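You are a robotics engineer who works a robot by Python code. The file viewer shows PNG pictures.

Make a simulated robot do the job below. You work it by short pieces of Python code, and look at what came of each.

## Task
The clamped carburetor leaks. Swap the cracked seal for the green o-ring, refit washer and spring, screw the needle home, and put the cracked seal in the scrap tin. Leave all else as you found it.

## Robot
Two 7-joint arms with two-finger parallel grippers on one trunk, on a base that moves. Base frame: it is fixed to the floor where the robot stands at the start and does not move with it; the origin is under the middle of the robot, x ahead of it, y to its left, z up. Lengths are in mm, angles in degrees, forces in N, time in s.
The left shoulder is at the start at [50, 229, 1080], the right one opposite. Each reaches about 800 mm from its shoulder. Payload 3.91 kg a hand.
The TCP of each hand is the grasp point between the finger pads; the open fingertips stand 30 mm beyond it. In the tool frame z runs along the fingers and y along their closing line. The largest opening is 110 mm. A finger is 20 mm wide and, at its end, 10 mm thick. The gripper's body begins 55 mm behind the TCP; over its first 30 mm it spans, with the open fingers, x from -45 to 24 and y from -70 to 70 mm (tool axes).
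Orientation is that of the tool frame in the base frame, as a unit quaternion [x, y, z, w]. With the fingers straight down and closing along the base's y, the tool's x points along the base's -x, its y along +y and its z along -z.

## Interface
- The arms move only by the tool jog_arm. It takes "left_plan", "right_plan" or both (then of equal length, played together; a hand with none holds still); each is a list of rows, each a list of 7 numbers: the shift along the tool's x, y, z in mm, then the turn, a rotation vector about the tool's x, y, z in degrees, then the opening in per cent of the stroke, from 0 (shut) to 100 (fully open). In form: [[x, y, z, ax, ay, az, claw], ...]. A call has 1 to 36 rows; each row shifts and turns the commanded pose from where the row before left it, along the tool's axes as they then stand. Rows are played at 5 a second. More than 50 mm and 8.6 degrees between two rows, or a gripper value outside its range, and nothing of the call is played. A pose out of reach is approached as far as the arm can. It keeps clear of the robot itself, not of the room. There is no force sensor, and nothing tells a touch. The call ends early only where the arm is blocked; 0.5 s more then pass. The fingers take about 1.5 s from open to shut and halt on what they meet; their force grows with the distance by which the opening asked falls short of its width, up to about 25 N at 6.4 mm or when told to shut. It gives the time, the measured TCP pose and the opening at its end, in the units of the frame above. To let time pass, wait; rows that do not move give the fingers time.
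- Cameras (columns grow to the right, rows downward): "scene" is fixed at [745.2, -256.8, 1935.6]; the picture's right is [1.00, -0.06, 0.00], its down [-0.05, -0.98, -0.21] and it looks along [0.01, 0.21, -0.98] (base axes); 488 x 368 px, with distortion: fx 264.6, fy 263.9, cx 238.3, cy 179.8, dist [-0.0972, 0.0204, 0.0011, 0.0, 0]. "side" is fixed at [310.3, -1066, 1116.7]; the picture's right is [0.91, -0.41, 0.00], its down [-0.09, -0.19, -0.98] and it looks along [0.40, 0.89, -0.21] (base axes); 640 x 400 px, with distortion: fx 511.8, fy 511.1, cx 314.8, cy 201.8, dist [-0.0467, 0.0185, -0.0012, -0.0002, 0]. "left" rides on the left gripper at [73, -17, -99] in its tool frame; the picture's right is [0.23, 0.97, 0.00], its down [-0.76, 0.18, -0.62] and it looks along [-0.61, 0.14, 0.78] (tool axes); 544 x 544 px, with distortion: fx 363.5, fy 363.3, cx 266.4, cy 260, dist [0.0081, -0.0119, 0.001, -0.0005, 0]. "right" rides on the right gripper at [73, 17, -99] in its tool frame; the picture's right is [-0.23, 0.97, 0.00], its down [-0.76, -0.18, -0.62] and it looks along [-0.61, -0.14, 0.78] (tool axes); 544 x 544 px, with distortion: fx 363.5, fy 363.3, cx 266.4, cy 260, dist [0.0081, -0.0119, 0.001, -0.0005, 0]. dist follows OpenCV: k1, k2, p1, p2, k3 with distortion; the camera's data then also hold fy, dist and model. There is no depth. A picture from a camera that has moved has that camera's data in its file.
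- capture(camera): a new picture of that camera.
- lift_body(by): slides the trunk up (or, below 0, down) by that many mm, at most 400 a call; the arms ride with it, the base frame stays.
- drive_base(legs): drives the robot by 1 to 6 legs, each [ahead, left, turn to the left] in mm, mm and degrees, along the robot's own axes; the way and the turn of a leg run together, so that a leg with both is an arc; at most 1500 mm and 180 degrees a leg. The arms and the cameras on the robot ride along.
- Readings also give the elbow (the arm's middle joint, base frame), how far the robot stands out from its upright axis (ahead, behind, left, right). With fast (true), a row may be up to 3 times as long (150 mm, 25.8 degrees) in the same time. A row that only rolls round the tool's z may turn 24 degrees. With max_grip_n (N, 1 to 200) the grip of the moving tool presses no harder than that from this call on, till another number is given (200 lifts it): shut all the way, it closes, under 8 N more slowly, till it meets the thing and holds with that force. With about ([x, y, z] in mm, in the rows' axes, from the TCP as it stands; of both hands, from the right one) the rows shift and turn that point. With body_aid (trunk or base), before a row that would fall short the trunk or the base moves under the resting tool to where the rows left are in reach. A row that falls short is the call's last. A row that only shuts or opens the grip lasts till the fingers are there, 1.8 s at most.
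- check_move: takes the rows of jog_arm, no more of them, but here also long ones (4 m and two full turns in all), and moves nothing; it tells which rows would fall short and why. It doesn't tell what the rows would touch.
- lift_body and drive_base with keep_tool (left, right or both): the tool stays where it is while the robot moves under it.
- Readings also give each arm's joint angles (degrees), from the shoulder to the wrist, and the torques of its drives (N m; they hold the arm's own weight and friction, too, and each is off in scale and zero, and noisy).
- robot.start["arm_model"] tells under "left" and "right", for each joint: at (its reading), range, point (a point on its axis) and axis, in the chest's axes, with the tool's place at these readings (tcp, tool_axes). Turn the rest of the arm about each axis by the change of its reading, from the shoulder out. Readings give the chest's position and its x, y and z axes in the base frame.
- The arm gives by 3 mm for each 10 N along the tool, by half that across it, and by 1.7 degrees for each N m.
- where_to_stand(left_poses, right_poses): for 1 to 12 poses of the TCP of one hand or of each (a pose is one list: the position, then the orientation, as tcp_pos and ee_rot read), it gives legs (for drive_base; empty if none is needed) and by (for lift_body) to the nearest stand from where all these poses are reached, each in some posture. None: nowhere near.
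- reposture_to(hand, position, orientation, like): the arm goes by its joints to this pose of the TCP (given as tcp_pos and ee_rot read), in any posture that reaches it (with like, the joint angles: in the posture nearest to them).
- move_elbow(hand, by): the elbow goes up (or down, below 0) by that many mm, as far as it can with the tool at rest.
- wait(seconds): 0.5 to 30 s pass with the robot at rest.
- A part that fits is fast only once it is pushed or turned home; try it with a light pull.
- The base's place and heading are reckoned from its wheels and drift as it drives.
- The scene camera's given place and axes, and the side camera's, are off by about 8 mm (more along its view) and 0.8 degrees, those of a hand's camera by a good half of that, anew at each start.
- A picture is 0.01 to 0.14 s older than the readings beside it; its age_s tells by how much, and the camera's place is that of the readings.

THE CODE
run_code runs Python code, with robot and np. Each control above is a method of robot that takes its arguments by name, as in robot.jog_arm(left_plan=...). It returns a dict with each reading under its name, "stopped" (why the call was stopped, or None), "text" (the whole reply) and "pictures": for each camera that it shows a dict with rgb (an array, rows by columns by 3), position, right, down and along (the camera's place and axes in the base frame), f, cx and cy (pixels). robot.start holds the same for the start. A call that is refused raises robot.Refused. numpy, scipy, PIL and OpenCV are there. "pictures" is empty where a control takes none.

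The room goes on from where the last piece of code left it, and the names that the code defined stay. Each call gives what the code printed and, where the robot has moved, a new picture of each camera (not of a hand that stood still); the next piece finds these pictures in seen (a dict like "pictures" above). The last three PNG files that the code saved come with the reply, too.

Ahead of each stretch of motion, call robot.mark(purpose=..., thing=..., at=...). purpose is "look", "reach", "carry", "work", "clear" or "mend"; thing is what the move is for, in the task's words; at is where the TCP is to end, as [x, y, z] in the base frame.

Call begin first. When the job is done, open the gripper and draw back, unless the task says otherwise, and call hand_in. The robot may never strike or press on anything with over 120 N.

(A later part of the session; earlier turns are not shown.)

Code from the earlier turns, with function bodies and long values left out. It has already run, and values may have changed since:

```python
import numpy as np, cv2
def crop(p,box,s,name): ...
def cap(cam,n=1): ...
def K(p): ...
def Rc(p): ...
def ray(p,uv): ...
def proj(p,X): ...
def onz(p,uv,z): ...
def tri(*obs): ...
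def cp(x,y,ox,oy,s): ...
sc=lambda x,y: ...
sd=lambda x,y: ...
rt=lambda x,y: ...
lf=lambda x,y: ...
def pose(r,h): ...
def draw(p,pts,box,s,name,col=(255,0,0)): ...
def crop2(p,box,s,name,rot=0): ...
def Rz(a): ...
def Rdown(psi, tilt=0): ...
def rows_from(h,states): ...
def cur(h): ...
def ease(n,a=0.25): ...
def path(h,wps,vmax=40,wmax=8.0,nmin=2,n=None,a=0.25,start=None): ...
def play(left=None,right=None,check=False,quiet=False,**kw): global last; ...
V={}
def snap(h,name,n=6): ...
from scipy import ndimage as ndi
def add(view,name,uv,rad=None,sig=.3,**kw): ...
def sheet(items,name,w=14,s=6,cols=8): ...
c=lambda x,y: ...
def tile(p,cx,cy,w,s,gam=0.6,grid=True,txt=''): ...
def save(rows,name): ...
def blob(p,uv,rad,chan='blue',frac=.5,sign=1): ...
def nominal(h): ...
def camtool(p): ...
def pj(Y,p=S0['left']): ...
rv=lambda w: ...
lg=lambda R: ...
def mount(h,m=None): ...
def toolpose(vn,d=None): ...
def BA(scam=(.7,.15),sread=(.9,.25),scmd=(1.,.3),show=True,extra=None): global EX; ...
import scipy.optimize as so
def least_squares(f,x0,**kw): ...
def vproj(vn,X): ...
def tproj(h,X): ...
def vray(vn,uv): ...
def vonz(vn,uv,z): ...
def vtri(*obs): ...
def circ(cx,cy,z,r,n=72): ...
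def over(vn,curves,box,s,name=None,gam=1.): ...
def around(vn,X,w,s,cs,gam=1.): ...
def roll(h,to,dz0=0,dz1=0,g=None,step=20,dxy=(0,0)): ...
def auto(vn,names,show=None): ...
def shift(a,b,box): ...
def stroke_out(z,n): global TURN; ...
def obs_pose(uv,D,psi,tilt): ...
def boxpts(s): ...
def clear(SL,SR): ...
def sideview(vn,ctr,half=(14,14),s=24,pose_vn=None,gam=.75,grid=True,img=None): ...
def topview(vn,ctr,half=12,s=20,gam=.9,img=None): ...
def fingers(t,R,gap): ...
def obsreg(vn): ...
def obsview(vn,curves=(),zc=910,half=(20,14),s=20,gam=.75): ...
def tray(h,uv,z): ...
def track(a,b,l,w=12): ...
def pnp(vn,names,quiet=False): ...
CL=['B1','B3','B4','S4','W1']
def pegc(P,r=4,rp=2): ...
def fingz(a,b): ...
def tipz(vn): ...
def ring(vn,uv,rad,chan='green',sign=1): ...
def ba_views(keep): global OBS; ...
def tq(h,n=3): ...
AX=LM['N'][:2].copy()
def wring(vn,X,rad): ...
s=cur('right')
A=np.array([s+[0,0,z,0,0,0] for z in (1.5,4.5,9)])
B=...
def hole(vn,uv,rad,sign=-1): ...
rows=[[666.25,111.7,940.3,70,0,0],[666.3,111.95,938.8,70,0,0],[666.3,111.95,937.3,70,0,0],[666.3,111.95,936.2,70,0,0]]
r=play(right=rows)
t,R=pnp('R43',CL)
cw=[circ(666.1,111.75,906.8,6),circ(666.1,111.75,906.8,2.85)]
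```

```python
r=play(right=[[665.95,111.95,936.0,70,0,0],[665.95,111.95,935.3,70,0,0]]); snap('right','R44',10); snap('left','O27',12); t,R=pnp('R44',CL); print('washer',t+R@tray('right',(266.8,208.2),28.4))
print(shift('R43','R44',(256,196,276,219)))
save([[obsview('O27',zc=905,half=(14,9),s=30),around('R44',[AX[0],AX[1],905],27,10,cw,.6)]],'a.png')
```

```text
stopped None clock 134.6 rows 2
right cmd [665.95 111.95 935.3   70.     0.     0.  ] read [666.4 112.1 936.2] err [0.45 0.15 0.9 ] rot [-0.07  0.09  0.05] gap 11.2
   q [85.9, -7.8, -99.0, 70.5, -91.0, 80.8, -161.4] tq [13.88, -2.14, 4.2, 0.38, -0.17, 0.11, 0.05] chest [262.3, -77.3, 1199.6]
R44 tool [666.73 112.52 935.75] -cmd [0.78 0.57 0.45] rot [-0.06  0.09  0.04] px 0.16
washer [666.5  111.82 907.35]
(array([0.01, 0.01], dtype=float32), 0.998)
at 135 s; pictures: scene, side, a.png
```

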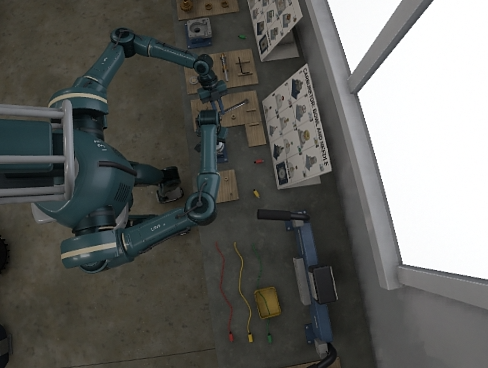

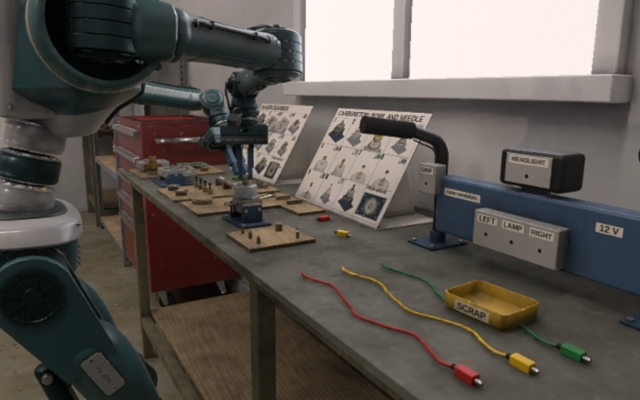

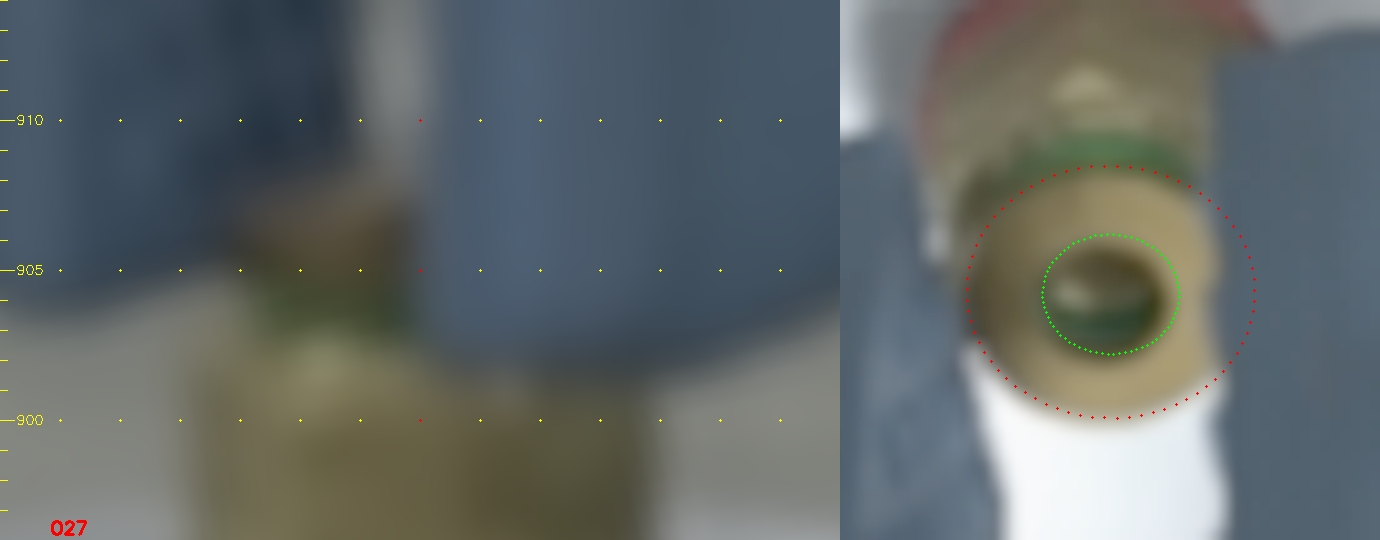

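```python
r=play(right=[[665.85,111.9,937.0,70,0,0],[665.85,111.9,937.0,70,0,0],[665.85,111.9,935.6,70,0,0]]); snap('right','R45',10); snap('left','O28',12); t,R=pnp('R45',CL); print('washer',t+R@tray('right',(266.8,208.2),28.4))
print(shift('R43','R45',(256,196,276,219)))
save([[obsview('O28',zc=905,half=(14,9),s=30),around('R45',[AX[0],AX[1],905],27,10,cw,.6)]],'a.png')
```

```text
stopped None clock 135.4 rows 3
right cmd [665.85 111.9  935.6   70.     0.     0.  ] read [665.9 113.5 935.6] err [0.05 1.6  0.  ] rot [-0.07  0.09  0.05] gap 11.2
   q [85.9, -7.8, -99.0, 70.7, -91.1, 80.8, -161.2] tq [13.37, -2.02, 4.1, 0.16, 0.03, 0.08, -0.01] chest [262.3, -77.4, 1199.6]
R45 tool [665.89 112.63 935.68] -cmd [0.04 0.73 0.08] rot [-0.1   0.03  0.03] px 0.15
washer [665.69 111.9  907.28]
(array([-0.07, -0.02], dtype=float32), 0.993)
at 135 s; pictures: scene, side, a.png
```

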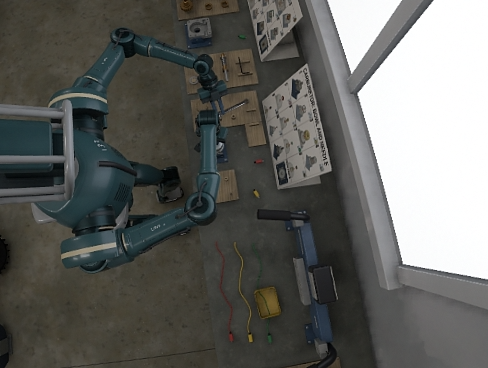

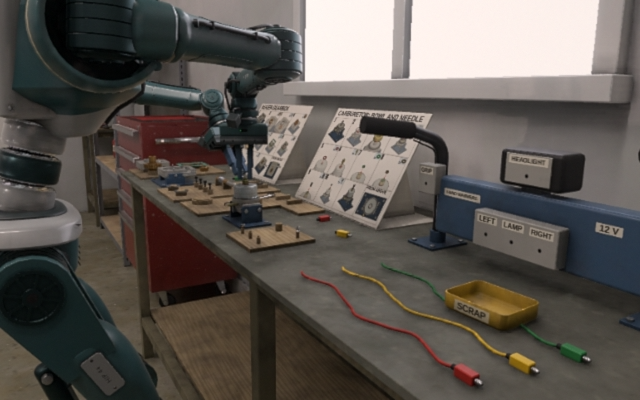

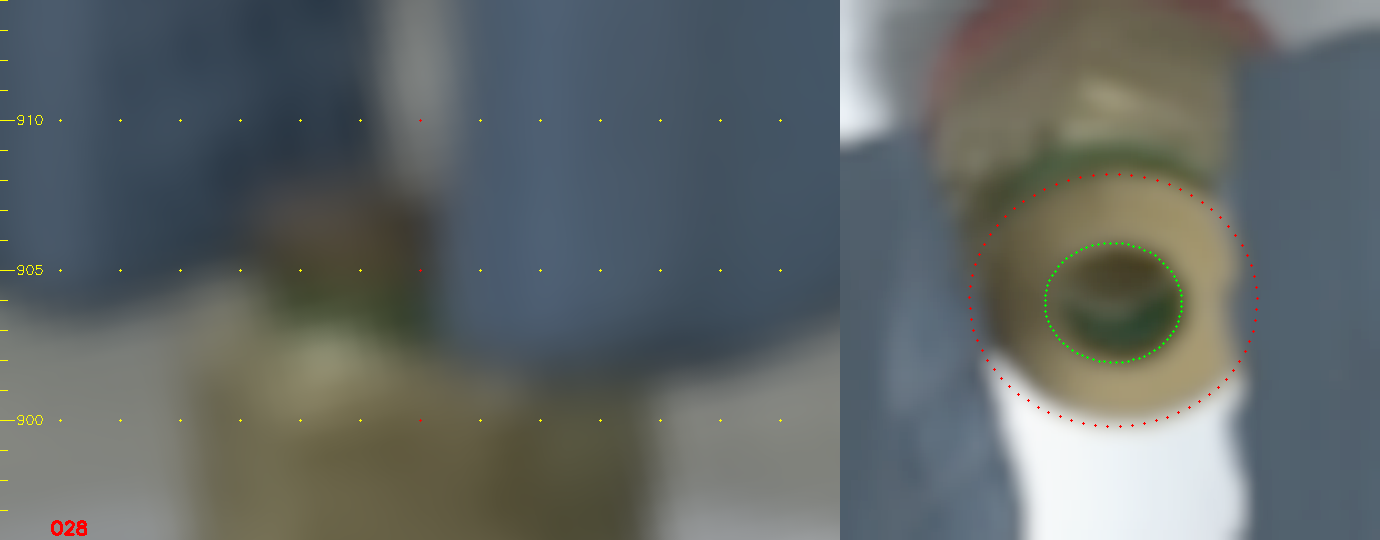

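```python
robot.mark(purpose="clear",thing="washer",at=[665.9,111.9,950])
s=cur('right')+[0,0,.4,0,0,0]; b=s.copy(); b[5]=16
r=play(right=[s,b]+[b+[0,0,z,0,0,0] for z in (2,6,10,12)]); snap('right','R46',12); snap('left','O29',16); t,R=pnp('R46',CL)
uv=hole('R46',vproj('R46',[AX[0],AX[1],907]),9); print(vonz('R46',uv,906.8),vonz('R46',uv,907.3))
save([[obsview('O29',zc=905,half=(14,9),s=30),around('R46',[AX[0],AX[1],905],27,10,cw,.7)],[obsview('O4',zc=905,half=(14,9),s=30),around('R6',[AX[0],AX[1],905],27,10,cw,.7)]],'a.png')
```

```text
stopped None clock 137.2 rows 6
right cmd [665.85 111.9  948.    70.     0.    16.  ] read [666.3 112.9 947.7] err [ 0.45  1.   -0.3 ] rot [0.09 0.07 0.05] gap 17.1
   q [87.0, -7.5, -98.1, 71.4, -90.3, 81.8, -161.0] tq [15.29, -0.94, 5.45, 1.02, 0.09, 0.36, 0.01] chest [262.4, -77.3, 1199.6]
R46 tool [665.88 112.26 947.38] -cmd [ 0.03  0.36 -0.62] rot [-0.04  0.02  0.02] px 0.12
[665.86 111.85 906.8 ] [665.71 111.63 907.3 ]
at 137 s; pictures: scene, right, side, a.png
```

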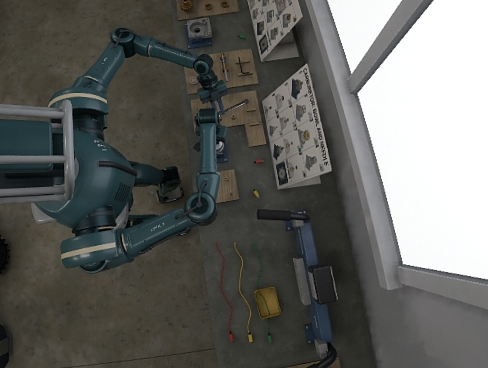

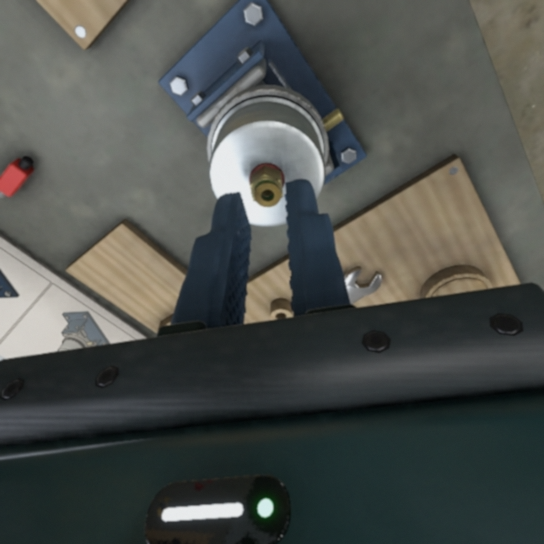

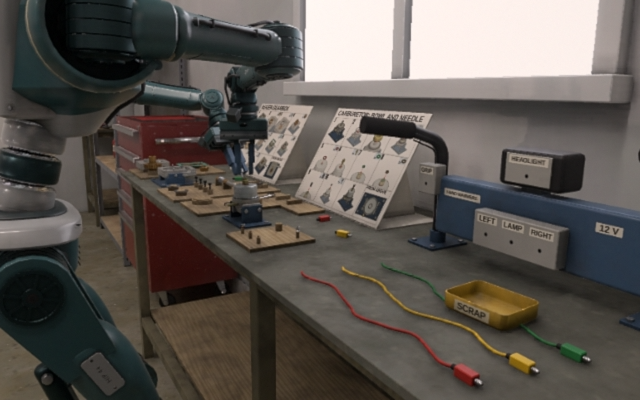

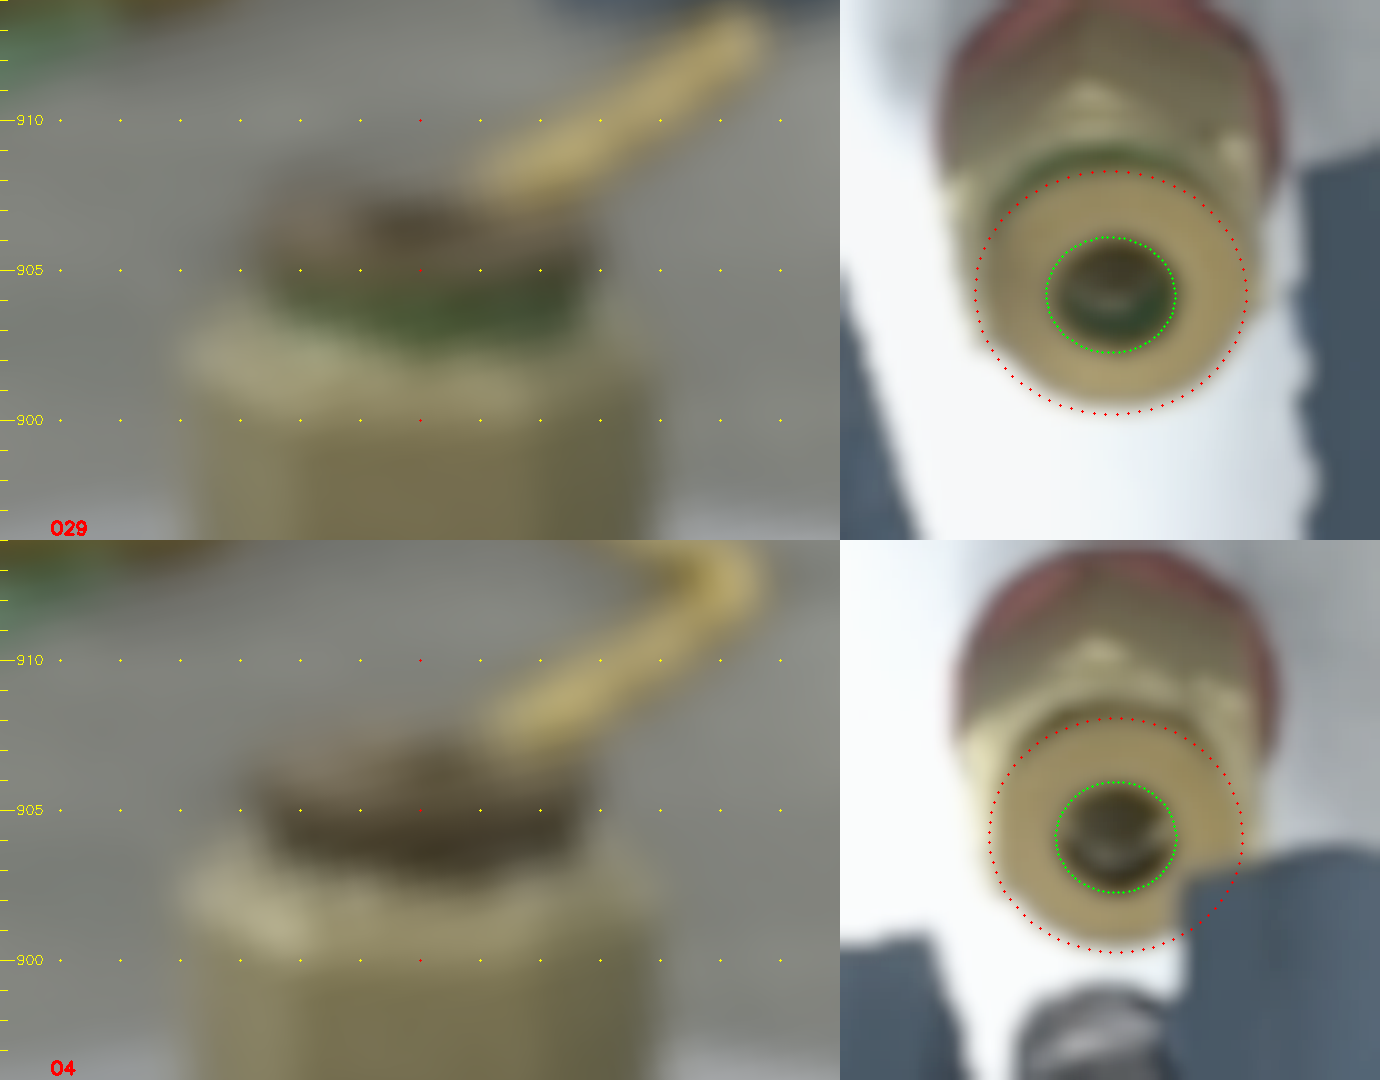

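```python
def gmap(f): return (f[...,1]-(f[...,0]+f[...,2])/2)/(f.sum(2)/3+8)
def torus_mask(vn,c,tilt,Rr,r,box,ss=4,zrim=None,rrec=5.8):
    us=(np.arange((box[2]-box[0])*ss)+.5)/ss-.5+box[0]; vs=(np.arange((box[3]-box[1])*ss)+.5)/ss-.5+box[1]
    U,Vv=np.meshgrid(us,vs); p=V[vn]; x=cv2.undistortPoints(np.stack([U,Vv],-1).reshape(-1,1,2),K(p),np.array(p['dist'],float))[:,0]
    t,R=toolpose(vn); tc,M=mount(p['hand']); o=t+R@tc; d=np.c_[x,np.ones(len(x))]@M@R.T; d/=np.linalg.norm(d,axis=1)[:,None]
    a=np.linspace(0,2*np.pi,120,endpoint=False); C=np.c_[Rr*np.cos(a),Rr*np.sin(a),0*a]@rv([tilt[0],tilt[1],0]).T+c-o
    s=d@C.T; dist=np.sqrt(np.maximum((C**2).sum(1)[None]-s**2,0)); m=np.clip((r-dist.min(1))/.12+.5,0,1)
    if zrim is not None:
        hit=np.where(dist<r,s-np.sqrt(np.maximum(r*r-dist**2,0)),1e9).min(1); zz=o[2]+d[:,2]*np.minimum(hit,1e3)
        P=o+d*((zrim-o[2])/d[:,2])[:,None]; occ=np.clip((np.hypot(P[:,0]-AX[0],P[:,1]-AX[1])-rrec)/.3+.5,0,1)*np.clip((zrim-zz)/.15+.5,0,1)*(hit<1e8); m=m*(1-occ)
    return m.reshape(U.shape)
def fit_ring(views,c0,free_shape=True,shape=(4.1,1.15),zrim=None,free_tilt=True):
    data=[]
    for vn,pv,img,w in views:
        u,v=vproj(pv,c0).round().astype(int); box=(u-w,v-w,u+w,v+w); data.append((pv,box,gmap(img)[box[1]:box[3],box[0]:box[2]]))
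    def f(x,ret=False):
        res=[];ims=[]
        for pv,box,g in data:
            m=torus_mask(pv,x[:3],x[3:5],x[5],x[6],box,3,zrim); m=ndi.gaussian_filter(m,x[7]*3)[1::3,1::3]
            A=np.c_[m.ravel(),np.ones(m.size)]; k=np.linalg.lstsq(A,g.ravel(),rcond=None)[0]; res.append((A@k-g.ravel())/k[0]); ims.append(np.hstack([(g-k[1])/k[0],m]))
        if not free_shape: res.append((x[5:7]-shape)*300)
        if not free_tilt: res.append(x[3:5]*30)
        return ims if ret else np.concatenate(res)
    x0=np.r_[c0,0,0,shape,1.0]; sc_=np.array([.05,.05,.05,.5,.5,.03,.03,.03])
    def jac(x): f0=f(x); return np.array([(f(x+np.eye(8)[i]*sc_[i])-f0)/sc_[i] for i in range(8)]).T
    s=so.least_squares(f,x0,jac=jac,max_nfev=12); return s.x,f(s.x,True)
x,ims=fit_ring([(v,v,V[v]['f32'],18) for v in ['R26','R7','L4']],np.array([632,-51.5,808.5]),free_tilt=False); print('on board',x)
shape=x[5:7].copy()
for rvn,on in [('R37','O22'),('R39','O24')]:
    x,ims=fit_ring([(rvn,rvn,V[rvn]['f32'],16),(on,'L20',obsreg(on),11)],np.array([666,111.7,904.]),False,shape,zrim=903.4); print(rvn,x)
save([[np.clip(cv2.resize(i,(640,320),interpolation=cv2.INTER_CUBIC)*200+25,0,255).astype(np.uint8) for i in ims]],'a.png')
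```

```text
on board [631.97 -51.41 809.04  -0.    -0.     4.01   1.32   1.18]
R37 [667.18 112.86 900.49   3.8    2.21   4.01   1.32   3.31]
R39 [667.28 112.87 900.13   0.91   0.01   4.01   1.32   2.59]
at 137 s; pictures: a.png
```

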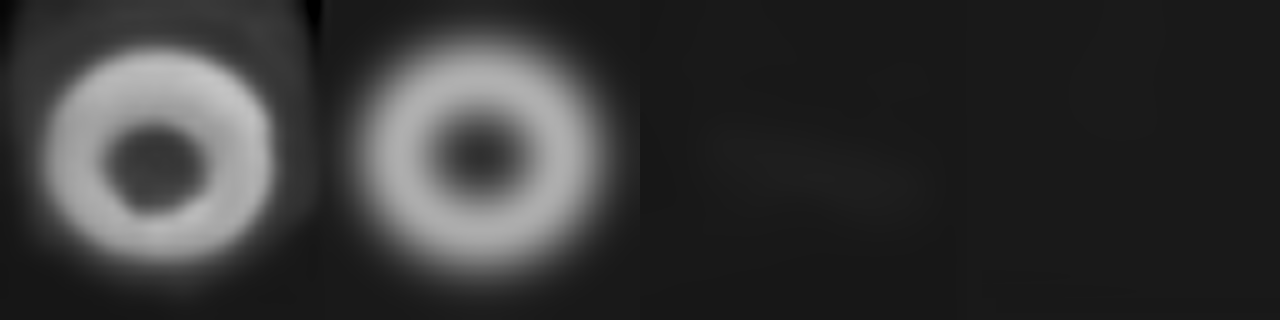

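```python
def gmap(f): return (f[...,1]-f[...,0])/(f[...,1]+f[...,0]+10)
def fit_ring(views,c0,free_shape=True,shape=(4.1,1.15),zrim=None,free_tilt=True):
    data=[]
    for vn,pv,img,w in views:
        u,v=vproj(pv,c0).round().astype(int); box=(u-w,v-w,u+w,v+w); g=gmap(img)[box[1]:box[3],box[0]:box[2]]
        lo=np.median(np.r_[g[0],g[-1],g[:,0],g[:,-1]]); g=np.clip((g-lo)/(np.percentile(g,97)-lo),0,1.1); data.append((pv,box,g))
    def f(x,ret=False):
        res=[];ims=[]
        for pv,box,g in data:
            m=torus_mask(pv,x[:3],x[3:5],x[5],x[6],box,3,zrim); m=ndi.gaussian_filter(m,x[7]*3)[1::3,1::3]
            k=(m*g).sum()/((m*m).sum()+1e-6); res.append((k*m-g).ravel()); ims.append(np.hstack([g,k*m]))
        if not free_shape: res.append((x[5:7]-shape)*300)
        if not free_tilt: res.append(x[3:5]*30)
        return ims if ret else np.concatenate(res)
    x0=np.r_[c0,0,0,shape,1.0]; sc_=np.array([.05,.05,.05,.5,.5,.03,.03,.03])
    def jac(x): f0=f(x); return np.array([(f(x+np.eye(8)[i]*sc_[i])-f0)/sc_[i] for i in range(8)]).T
    s=so.least_squares(f,x0,jac=jac,max_nfev=15); return s.x,f(s.x,True)
x,ims=fit_ring([(v,v,V[v]['f32'],18) for v in ['R26','R7','L4']],np.array([632,-51.5,808.5]),free_tilt=True); print('on board',x)
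shape=x[5:7].copy(); rows_=[]
for rvn,on in [('R37','O22'),('R39','O24')]:
    x,ims=fit_ring([(rvn,rvn,V[rvn]['f32'],16),(on,'L20',obsreg(on),11)],np.array([666,111.7,904.]),False,shape,zrim=903.4); print(rvn,x)
    rows_.append([np.clip(cv2.resize(i,(640,320),interpolation=cv2.INTER_CUBIC)*200+25,0,255).astype(np.uint8) for i in ims])
save(rows_,'a.png')
```

```text
on board [631.99 -51.41 809.06  -0.21  -0.31   3.99   1.29   1.19]
R37 [666.31 111.45 903.98  -7.92   5.46   3.99   1.29   1.1 ]
R39 [666.44 111.52 903.54  -5.87   1.79   3.99   1.29   1.08]
at 137 s; pictures: a.png
```

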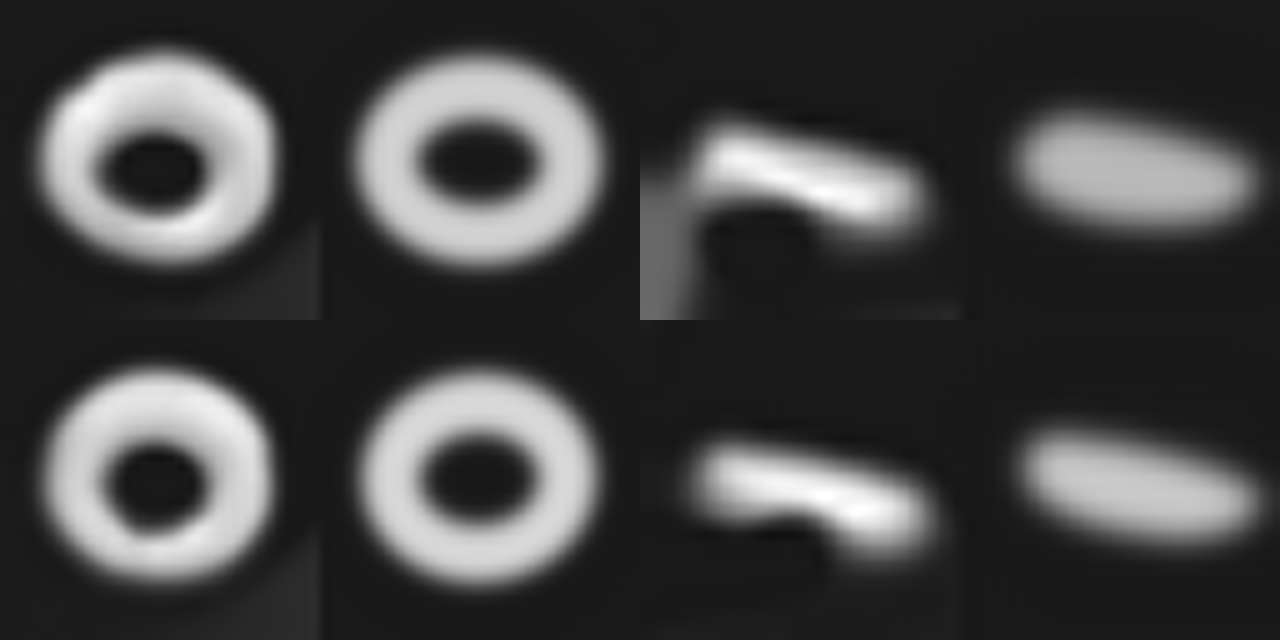

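```python
def sv(vn,half=(9,5.5),s=36,zc=905): return sideview(vn,[AX[0],AX[1],zc],half,s,pose_vn='L20',img=obsreg(vn),gam=1,grid=False).astype(float)
def enh(a,name,lo=40,hi=135):
    im=np.clip((a-lo)/(hi-lo)*255,0,255).astype(np.uint8)
    for z in range(900,911):
        y=int((910.5-z)*36)
        for x in range(0,im.shape[1],36): cv2.circle(im,(x,y),1,(255,0,0) if z==905 else (255,255,0),-1)
    cv2.putText(im,name,(5,20),0,.7,(255,0,0),2); return im
save([[enh(sv('O9'),'old seal'),enh(sv('O24'),'o-ring')],[enh(sv('O18'),'bare'),enh(sv('O22'),'o-ring before press')],[enh(sv('O4'),'washer on old'),enh(sv('O29'),'washer on new')]],'a.png')
```

```text
at 137 s; pictures: a.png
```

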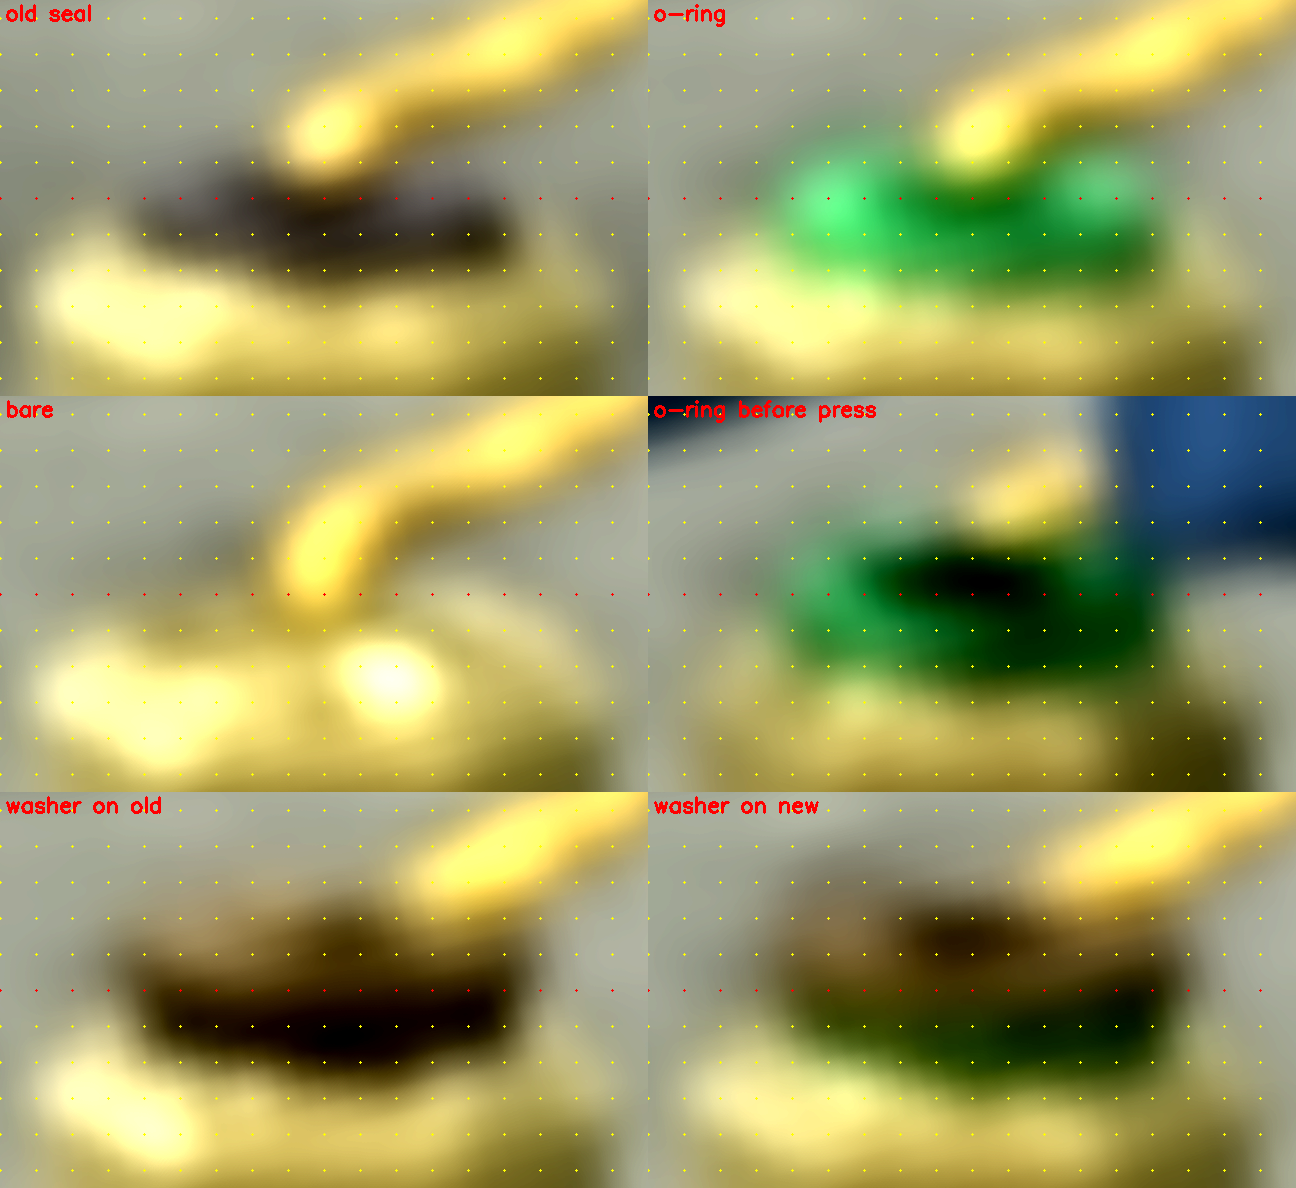

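```python
t,R=pnp('R9',['S3','K']); print(t+R@tray('right',(267.4,214.2),22.8))
robot.mark(purpose="reach",thing="spring",at=[716.5,-94.6,855.8])
SR=path('right',[[678,55,952,69.7,0,16],[711,-72,905,69,0,16],[716.5,-94.6,876,68.5,0,16],[716.5,-94.6,855.8,68.5,0,16]],vmax=26)
print(SR[-6:].round(1))
r=play(right=SR); snap('right','R47',10); t,R=pnp('R47',['S3','K'])
save([[tile(V['R9'],268,203,33,10,gam=.7),tile(V['R47'],268,203,33,10,gam=.7)]],'a.png')
```

```text
R9 tool [717.07 -94.3  855.95] -cmd [0.27 0.2  0.15] rot [-0.06 -0.02 -0.07] px 0.11
[716.36 -95.22 833.15]
[[706.8 -55.7 915.8  69.2   0.   16. ]
 [711.5 -74.  903.5  69.    0.   16. ]
 [715.7 -91.5 885.8  68.6   0.   16. ]
 [716.5 -94.6 870.1  68.5   0.   16. ]
 [716.5 -94.6 859.5  68.5   0.   16. ]
 [716.5 -94.6 855.8  68.5   0.   16. ]]
stopped None clock 140.5 rows 14
right cmd [716.5 -94.6 855.8  68.5   0.   16. ] read [716.4 -94.1 854.3] err [-0.1  0.5 -1.5] rot [-0.25 -0.03  0.06] gap 17.1
   q [80.4, 26.6, -105.7, 93.9, -100.6, 71.1, -168.4] tq [15.41, -0.72, 5.46, 1.48, -0.02, 0.25, 0.05] chest [262.4, -77.3, 1199.6]
R47 tool [717.04 -93.59 854.64] -cmd [ 0.54  1.01 -1.16] rot [-0.25 -0.03  0.06] px 0.18
at 140 s; pictures: scene, right, side, a.png
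```

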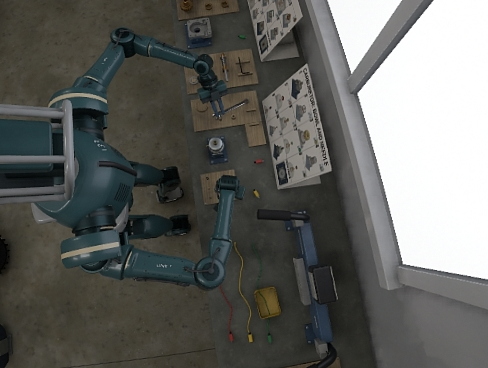

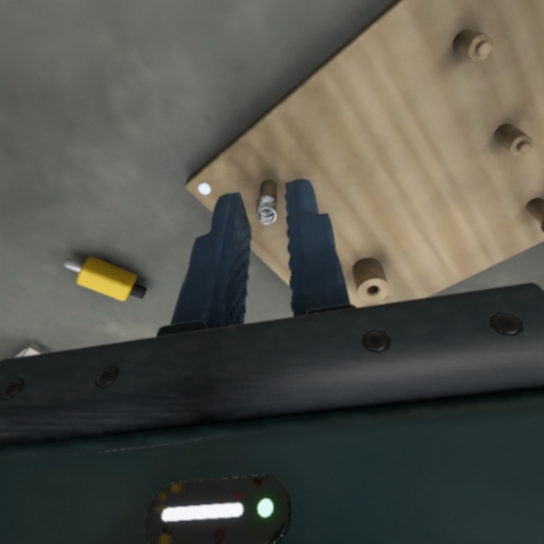

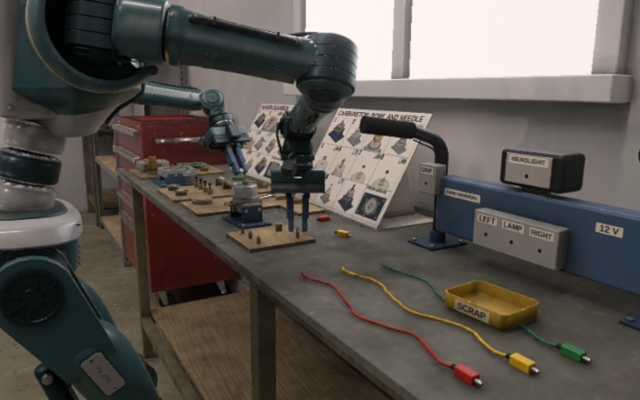

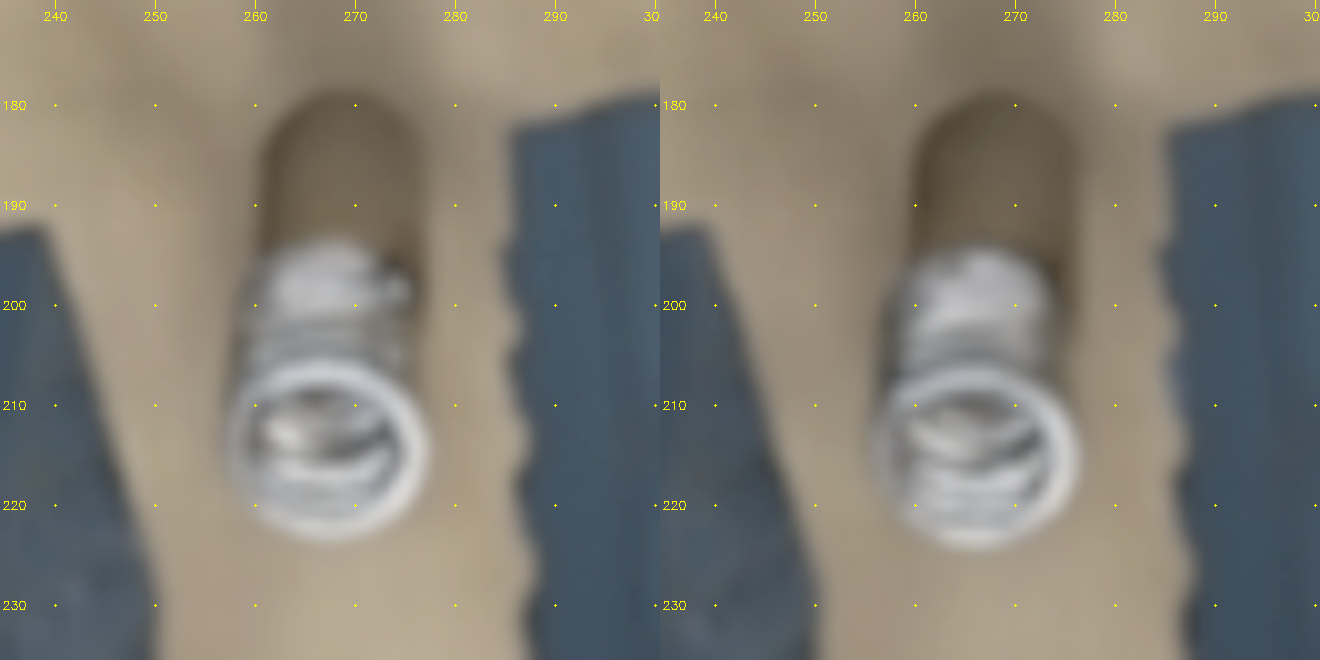

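```python
a=cur('right')+[-.3,-.5,1.0,0,0,0]; s=a.copy(); s[5]=0
r=play(right=[a,s],max_grip_n=5); snap('right','R48',8); pnp('R48',['S3','K'])
assert 7.5<r['right_finger_gap']<9
robot.mark(purpose="carry",thing="spring",at=[666.2,111.8,940])
A=np.array([s+[0,0,z,0,0,0] for z in (1.5,4.5,9)])
B=path('right',[[716,-94,880,68.5,0,0],[705,-45,925,69.2,0,0],[675,75,968,70,0,0],[666.2,111.8,957,70,0,0],[666.2,111.8,945,70,0,0]],vmax=24,start=A[-1],a=.2)
r=play(right=np.vstack([A,B])); snap('right','R49',10); snap('left','O30',12); t,R=pnp('R49',CL)
save([[obsview('O30',fingers(t-[0,0,.8],R,r['right_finger_gap']),zc=910,half=(14,10),s=30),tile(V['R49'],268,203,30,10,gam=.7)],[obsview('O3',zc=910,half=(14,10),s=30),tile(V['R5'],268,203,30,10,gam=.7)]],'a.png')
```

```text
stopped None clock 141.5 rows 2
right cmd [716.2 -95.1 856.8  68.5   0.    0. ] read [717.  -93.5 856.1] err [ 0.8  1.6 -0.7] rot [-0.28 -0.19  0.06] gap 8.5
   q [80.5, 26.8, -105.7, 94.3, -100.6, 71.2, -168.3] tq [14.28, -1.25, 5.32, 1.44, 0.01, 0.32, 0.02] chest [262.3, -77.3, 1199.6]
R48 tool [716.43 -94.14 856.04] -cmd [ 0.23  0.96 -0.76] rot [-0.23 -0.13  0.02] px 0.14
stopped None clock 145.3 rows 17
right cmd [666.2 111.8 945.   70.    0.    0. ] read [666.1 113.6 944.3] err [-0.1  1.8 -0.7] rot [ 0.07 -0.09 -0.2 ] gap 8.5
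   q [86.8, -7.5, -98.3, 71.4, -90.6, 81.4, -161.0] tq [14.87, -0.77, 5.17, 0.7, -0.06, 0.14, -0.02] chest [263.2, -77.2, 1198.5]
R49 tool [665.73 112.69 944.35] -cmd [-0.47  0.89 -0.65] rot [ 0.05 -0.04  0.01] px 0.16
at 145 s; pictures: scene, right, side, a.png
```

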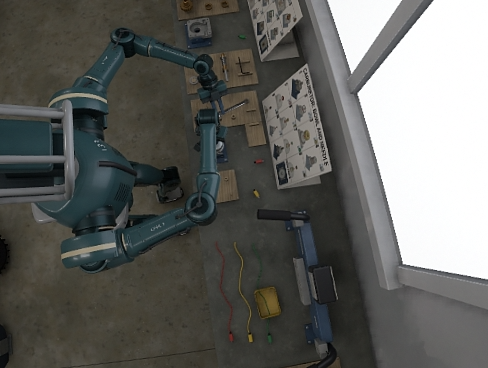

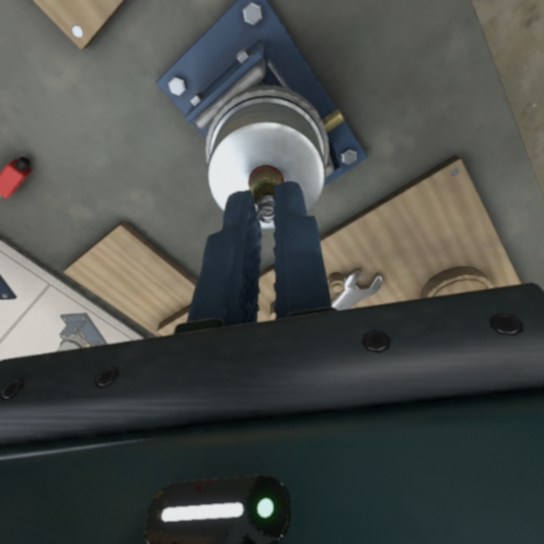

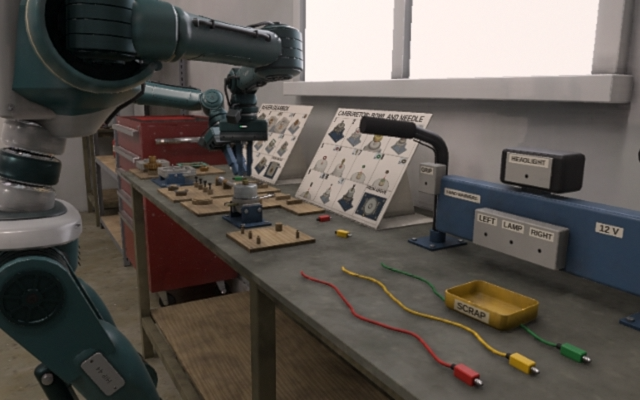

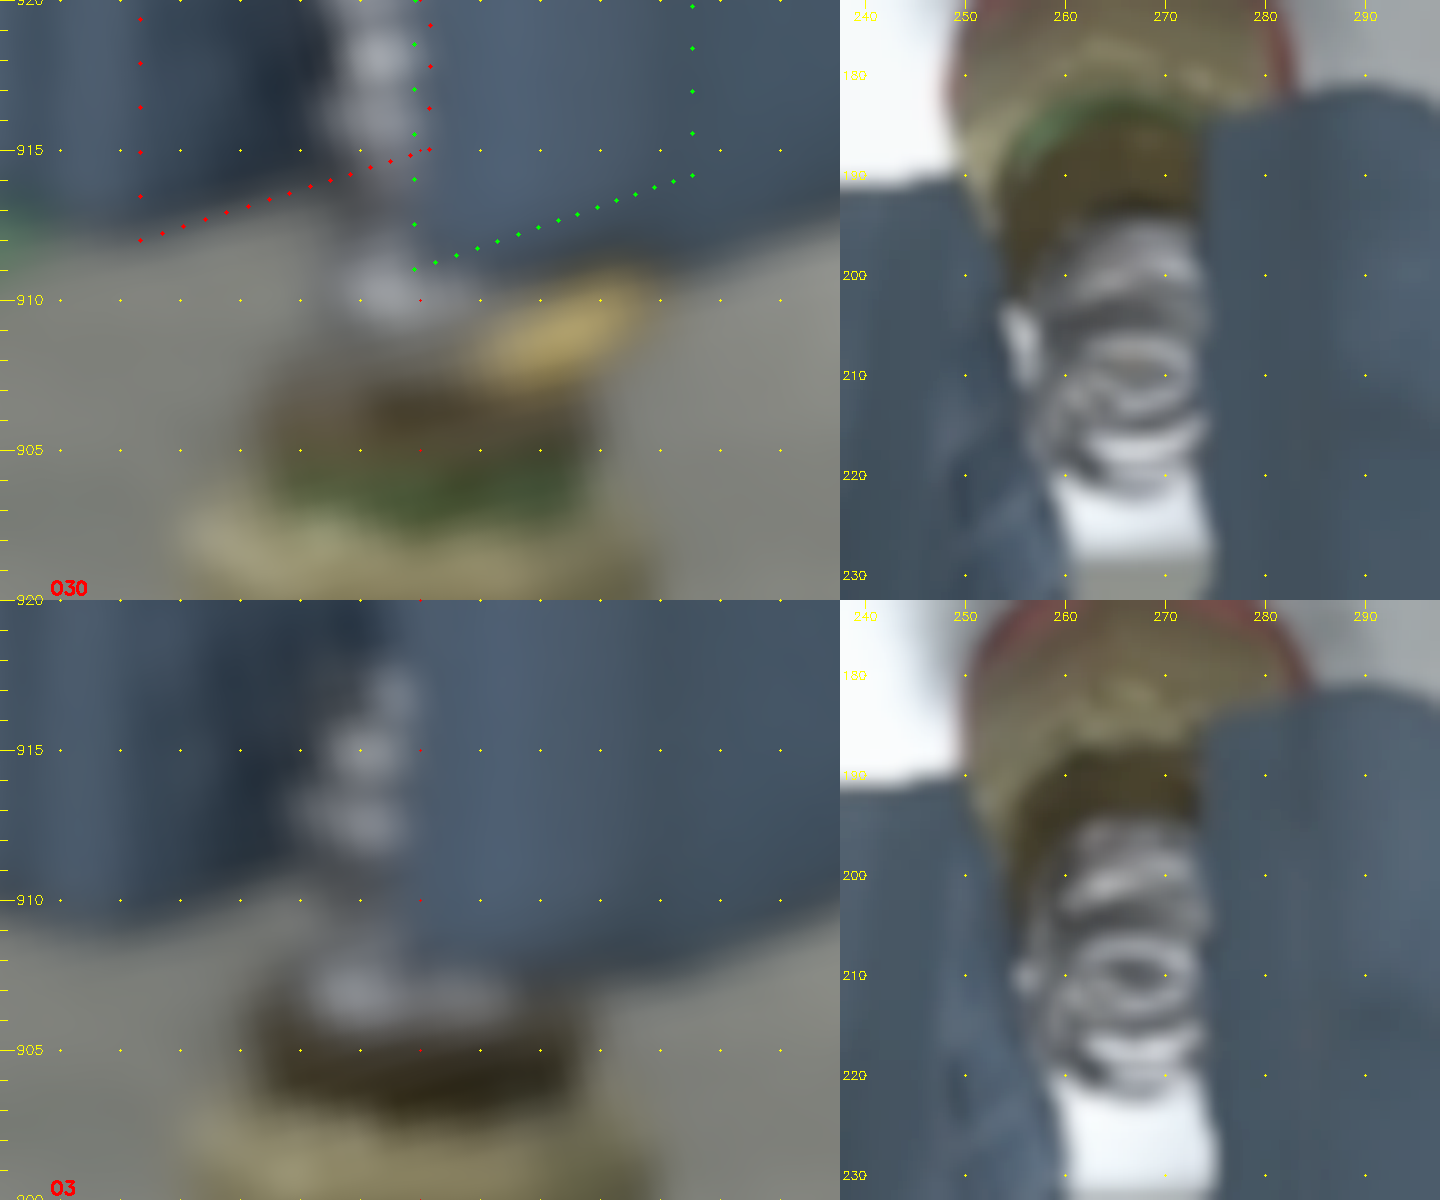

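```python
t5,R5=pnp('R5',CL); print(shift('R5','R49',(258,203,274,222)))
r=play(right=[[666.5,111.4,944,70,0,0],[666.6,111.25,942.6,70,0,0]]); snap('right','R50',10); snap('left','O31',12); t,R=pnp('R50',CL); print('to go',t5-t)
```

```text
R5 tool [666.38 112.08 940.99] -cmd [-0.22  0.88  0.19] rot [-0.1   0.08  0.01] px 0.1
(array([-0.04, -0.2 ], dtype=float32), 0.974)
stopped None clock 146.1 rows 2
right cmd [666.6  111.25 942.6   70.     0.     0.  ] read [665.2 112.2 942.1] err [-1.4   0.95 -0.5 ] rot [ 0.07 -0.09 -0.2 ] gap 8.5
   q [86.5, -7.5, -98.5, 71.3, -90.8, 81.1, -161.0] tq [14.86, -1.92, 5.15, 0.29, -0.04, 0.22, 0.04] chest [263.2, -77.3, 1198.5]
R50 tool [665.85 112.44 941.77] -cmd [-0.75  1.19 -0.83] rot [ 0.09 -0.06 -0.03] px 0.15
to go [ 0.53 -0.36 -0.77]
at 146 s; pictures: scene, side
```

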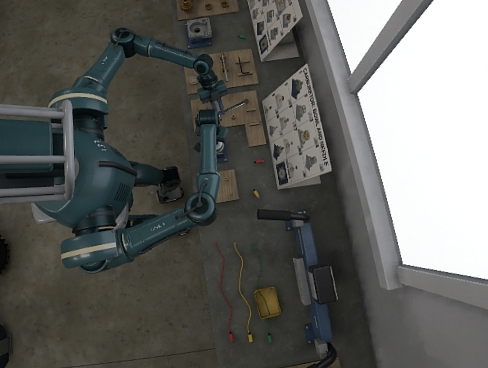

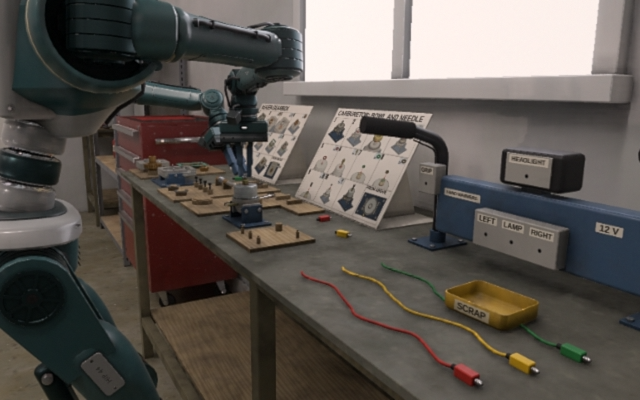

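```python
r=play(right=[[666.95,110.95,943.1,70,0,0]]); snap('right','R51',10); t,R=pnp('R51',CL); print('to go',t5-t)
```

```text
stopped None clock 146.5 rows 1
right cmd [666.95 110.95 943.1   70.     0.     0.  ] read [666.2 111.8 942.5] err [-0.75  0.85 -0.6 ] rot [ 0.07 -0.09 -0.2 ] gap 8.5
   q [86.6, -7.3, -98.5, 71.4, -90.7, 81.2, -161.1] tq [14.93, -0.81, 4.84, 0.84, 0.14, 0.29, 0.06] chest [263.3, -77.3, 1198.5]
R51 tool [666.96 111.48 942.25] -cmd [ 0.01  0.53 -0.85] rot [ 0.06 -0.07 -0.05] px 0.21
to go [-0.57  0.6  -1.26]
at 147 s; pictures: scene, side
```

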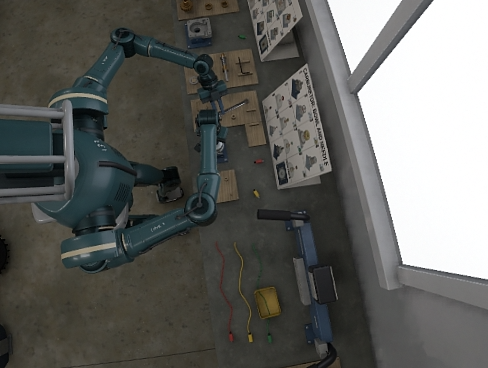

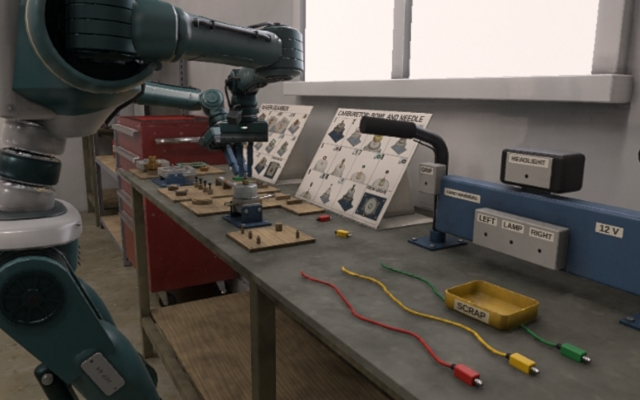

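```python
r=play(right=[[666.7,111.25,942.9,70,0,0]]); snap('right','R52',10); t,R=pnp('R52',CL); print('to go',t5-t)
```

```text
stopped None clock 146.8 rows 1
right cmd [666.7  111.25 942.9   70.     0.     0.  ] read [666.1 111.8 942.7] err [-0.6   0.55 -0.2 ] rot [ 0.07 -0.09 -0.2 ] gap 8.5
   q [86.6, -7.3, -98.4, 71.4, -90.7, 81.2, -161.1] tq [15.39, -1.13, 5.3, 0.75, 0.0, 0.18, 0.05] chest [263.2, -77.3, 1198.5]
R52 tool [666.88 111.47 942.47] -cmd [ 0.18  0.22 -0.43] rot [ 0.06 -0.06 -0.03] px 0.11
to go [-0.5   0.61 -1.48]
at 147 s; pictures: scene, side
```

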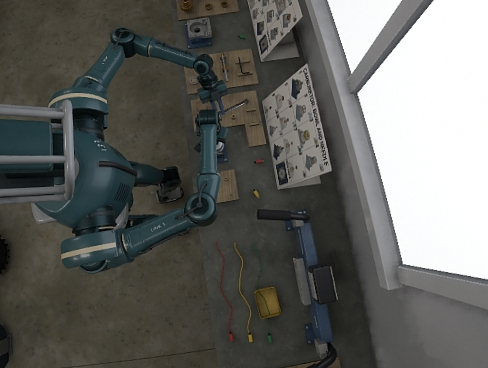

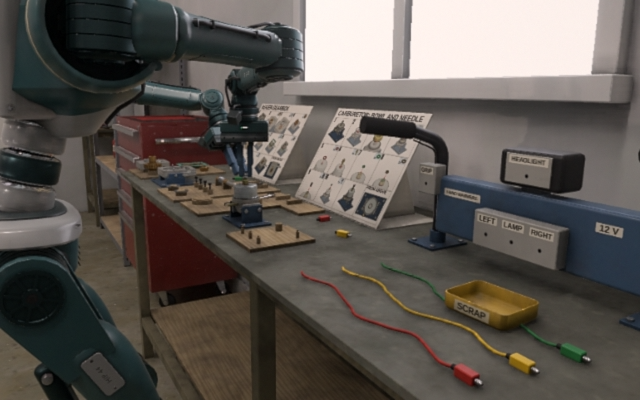

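```python
r=play(right=[[666.45,111.55,942.7,70,0,0]]); snap('right','R53',10); t,R=pnp('R53',CL); print('to go',t5-t)
```

```text
stopped None clock 147.2 rows 1
right cmd [666.45 111.55 942.7   70.     0.     0.  ] read [665.6 112.6 941.6] err [-0.85  1.05 -1.1 ] rot [ 0.07 -0.09 -0.2 ] gap 8.5
   q [86.6, -7.5, -98.4, 71.3, -90.7, 81.2, -161.0] tq [14.66, -1.8, 5.01, 0.31, -0.03, 0.27, 0.07] chest [263.2, -77.3, 1198.5]
R53 tool [666.03 112.36 942.37] -cmd [-0.42  0.81 -0.33] rot [ 0.12 -0.05  0.01] px 0.16
to go [ 0.36 -0.28 -1.38]
at 147 s; pictures: scene, side
```

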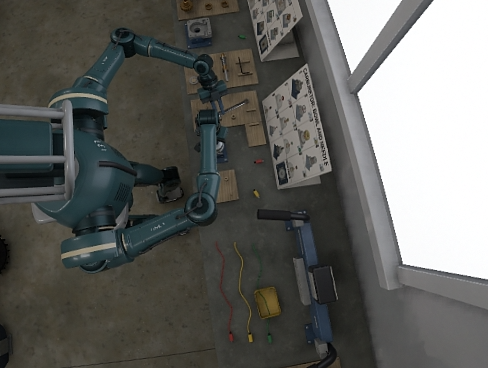

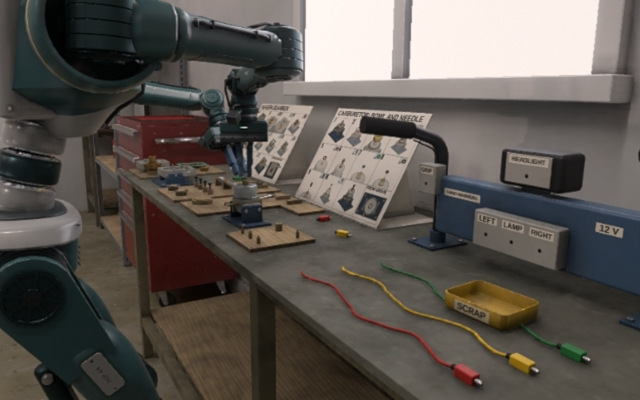

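```python
r=play(right=[[666.45,111.55,941.8,70,0,0],[666.45,111.55,940.9,70,0,0],[666.45,111.55,940.1,70,0,0]]); snap('right','R54',10); snap('left','O32',14); t,R=pnp('R54',CL); print('to go',t5-t, shift('R49','R54',(259,204,273,221)))
save([[obsview('O32',zc=908,half=(14,10),s=30),tile(V['R54'],268,203,30,10,gam=.7)],[obsview('O3',zc=908,half=(14,10),s=30),tile(V['R5'],268,203,30,10,gam=.7)]],'a.png')
```

```text
stopped None clock 147.9 rows 3
right cmd [666.45 111.55 940.1   70.     0.     0.  ] read [666.1 113.7 941.6] err [-0.35  2.15  1.5 ] rot [ 0.16 -0.03 -0.2 ] gap 8.5
   q [86.4, -7.6, -98.6, 71.2, -90.8, 81.1, -161.0] tq [13.25, -2.01, 4.26, 0.46, -0.15, 0.07, 0.03] chest [263.1, -77.4, 1198.6]
R54 tool [666.08 112.56 940.71] -cmd [-0.37  1.01  0.61] rot [ 0.09 -0.03 -0.02] px 0.17
to go [ 0.3  -0.48  0.28] (array([-0.01, -0.06], dtype=float32), 0.994)
at 148 s; pictures: scene, side, a.png
```

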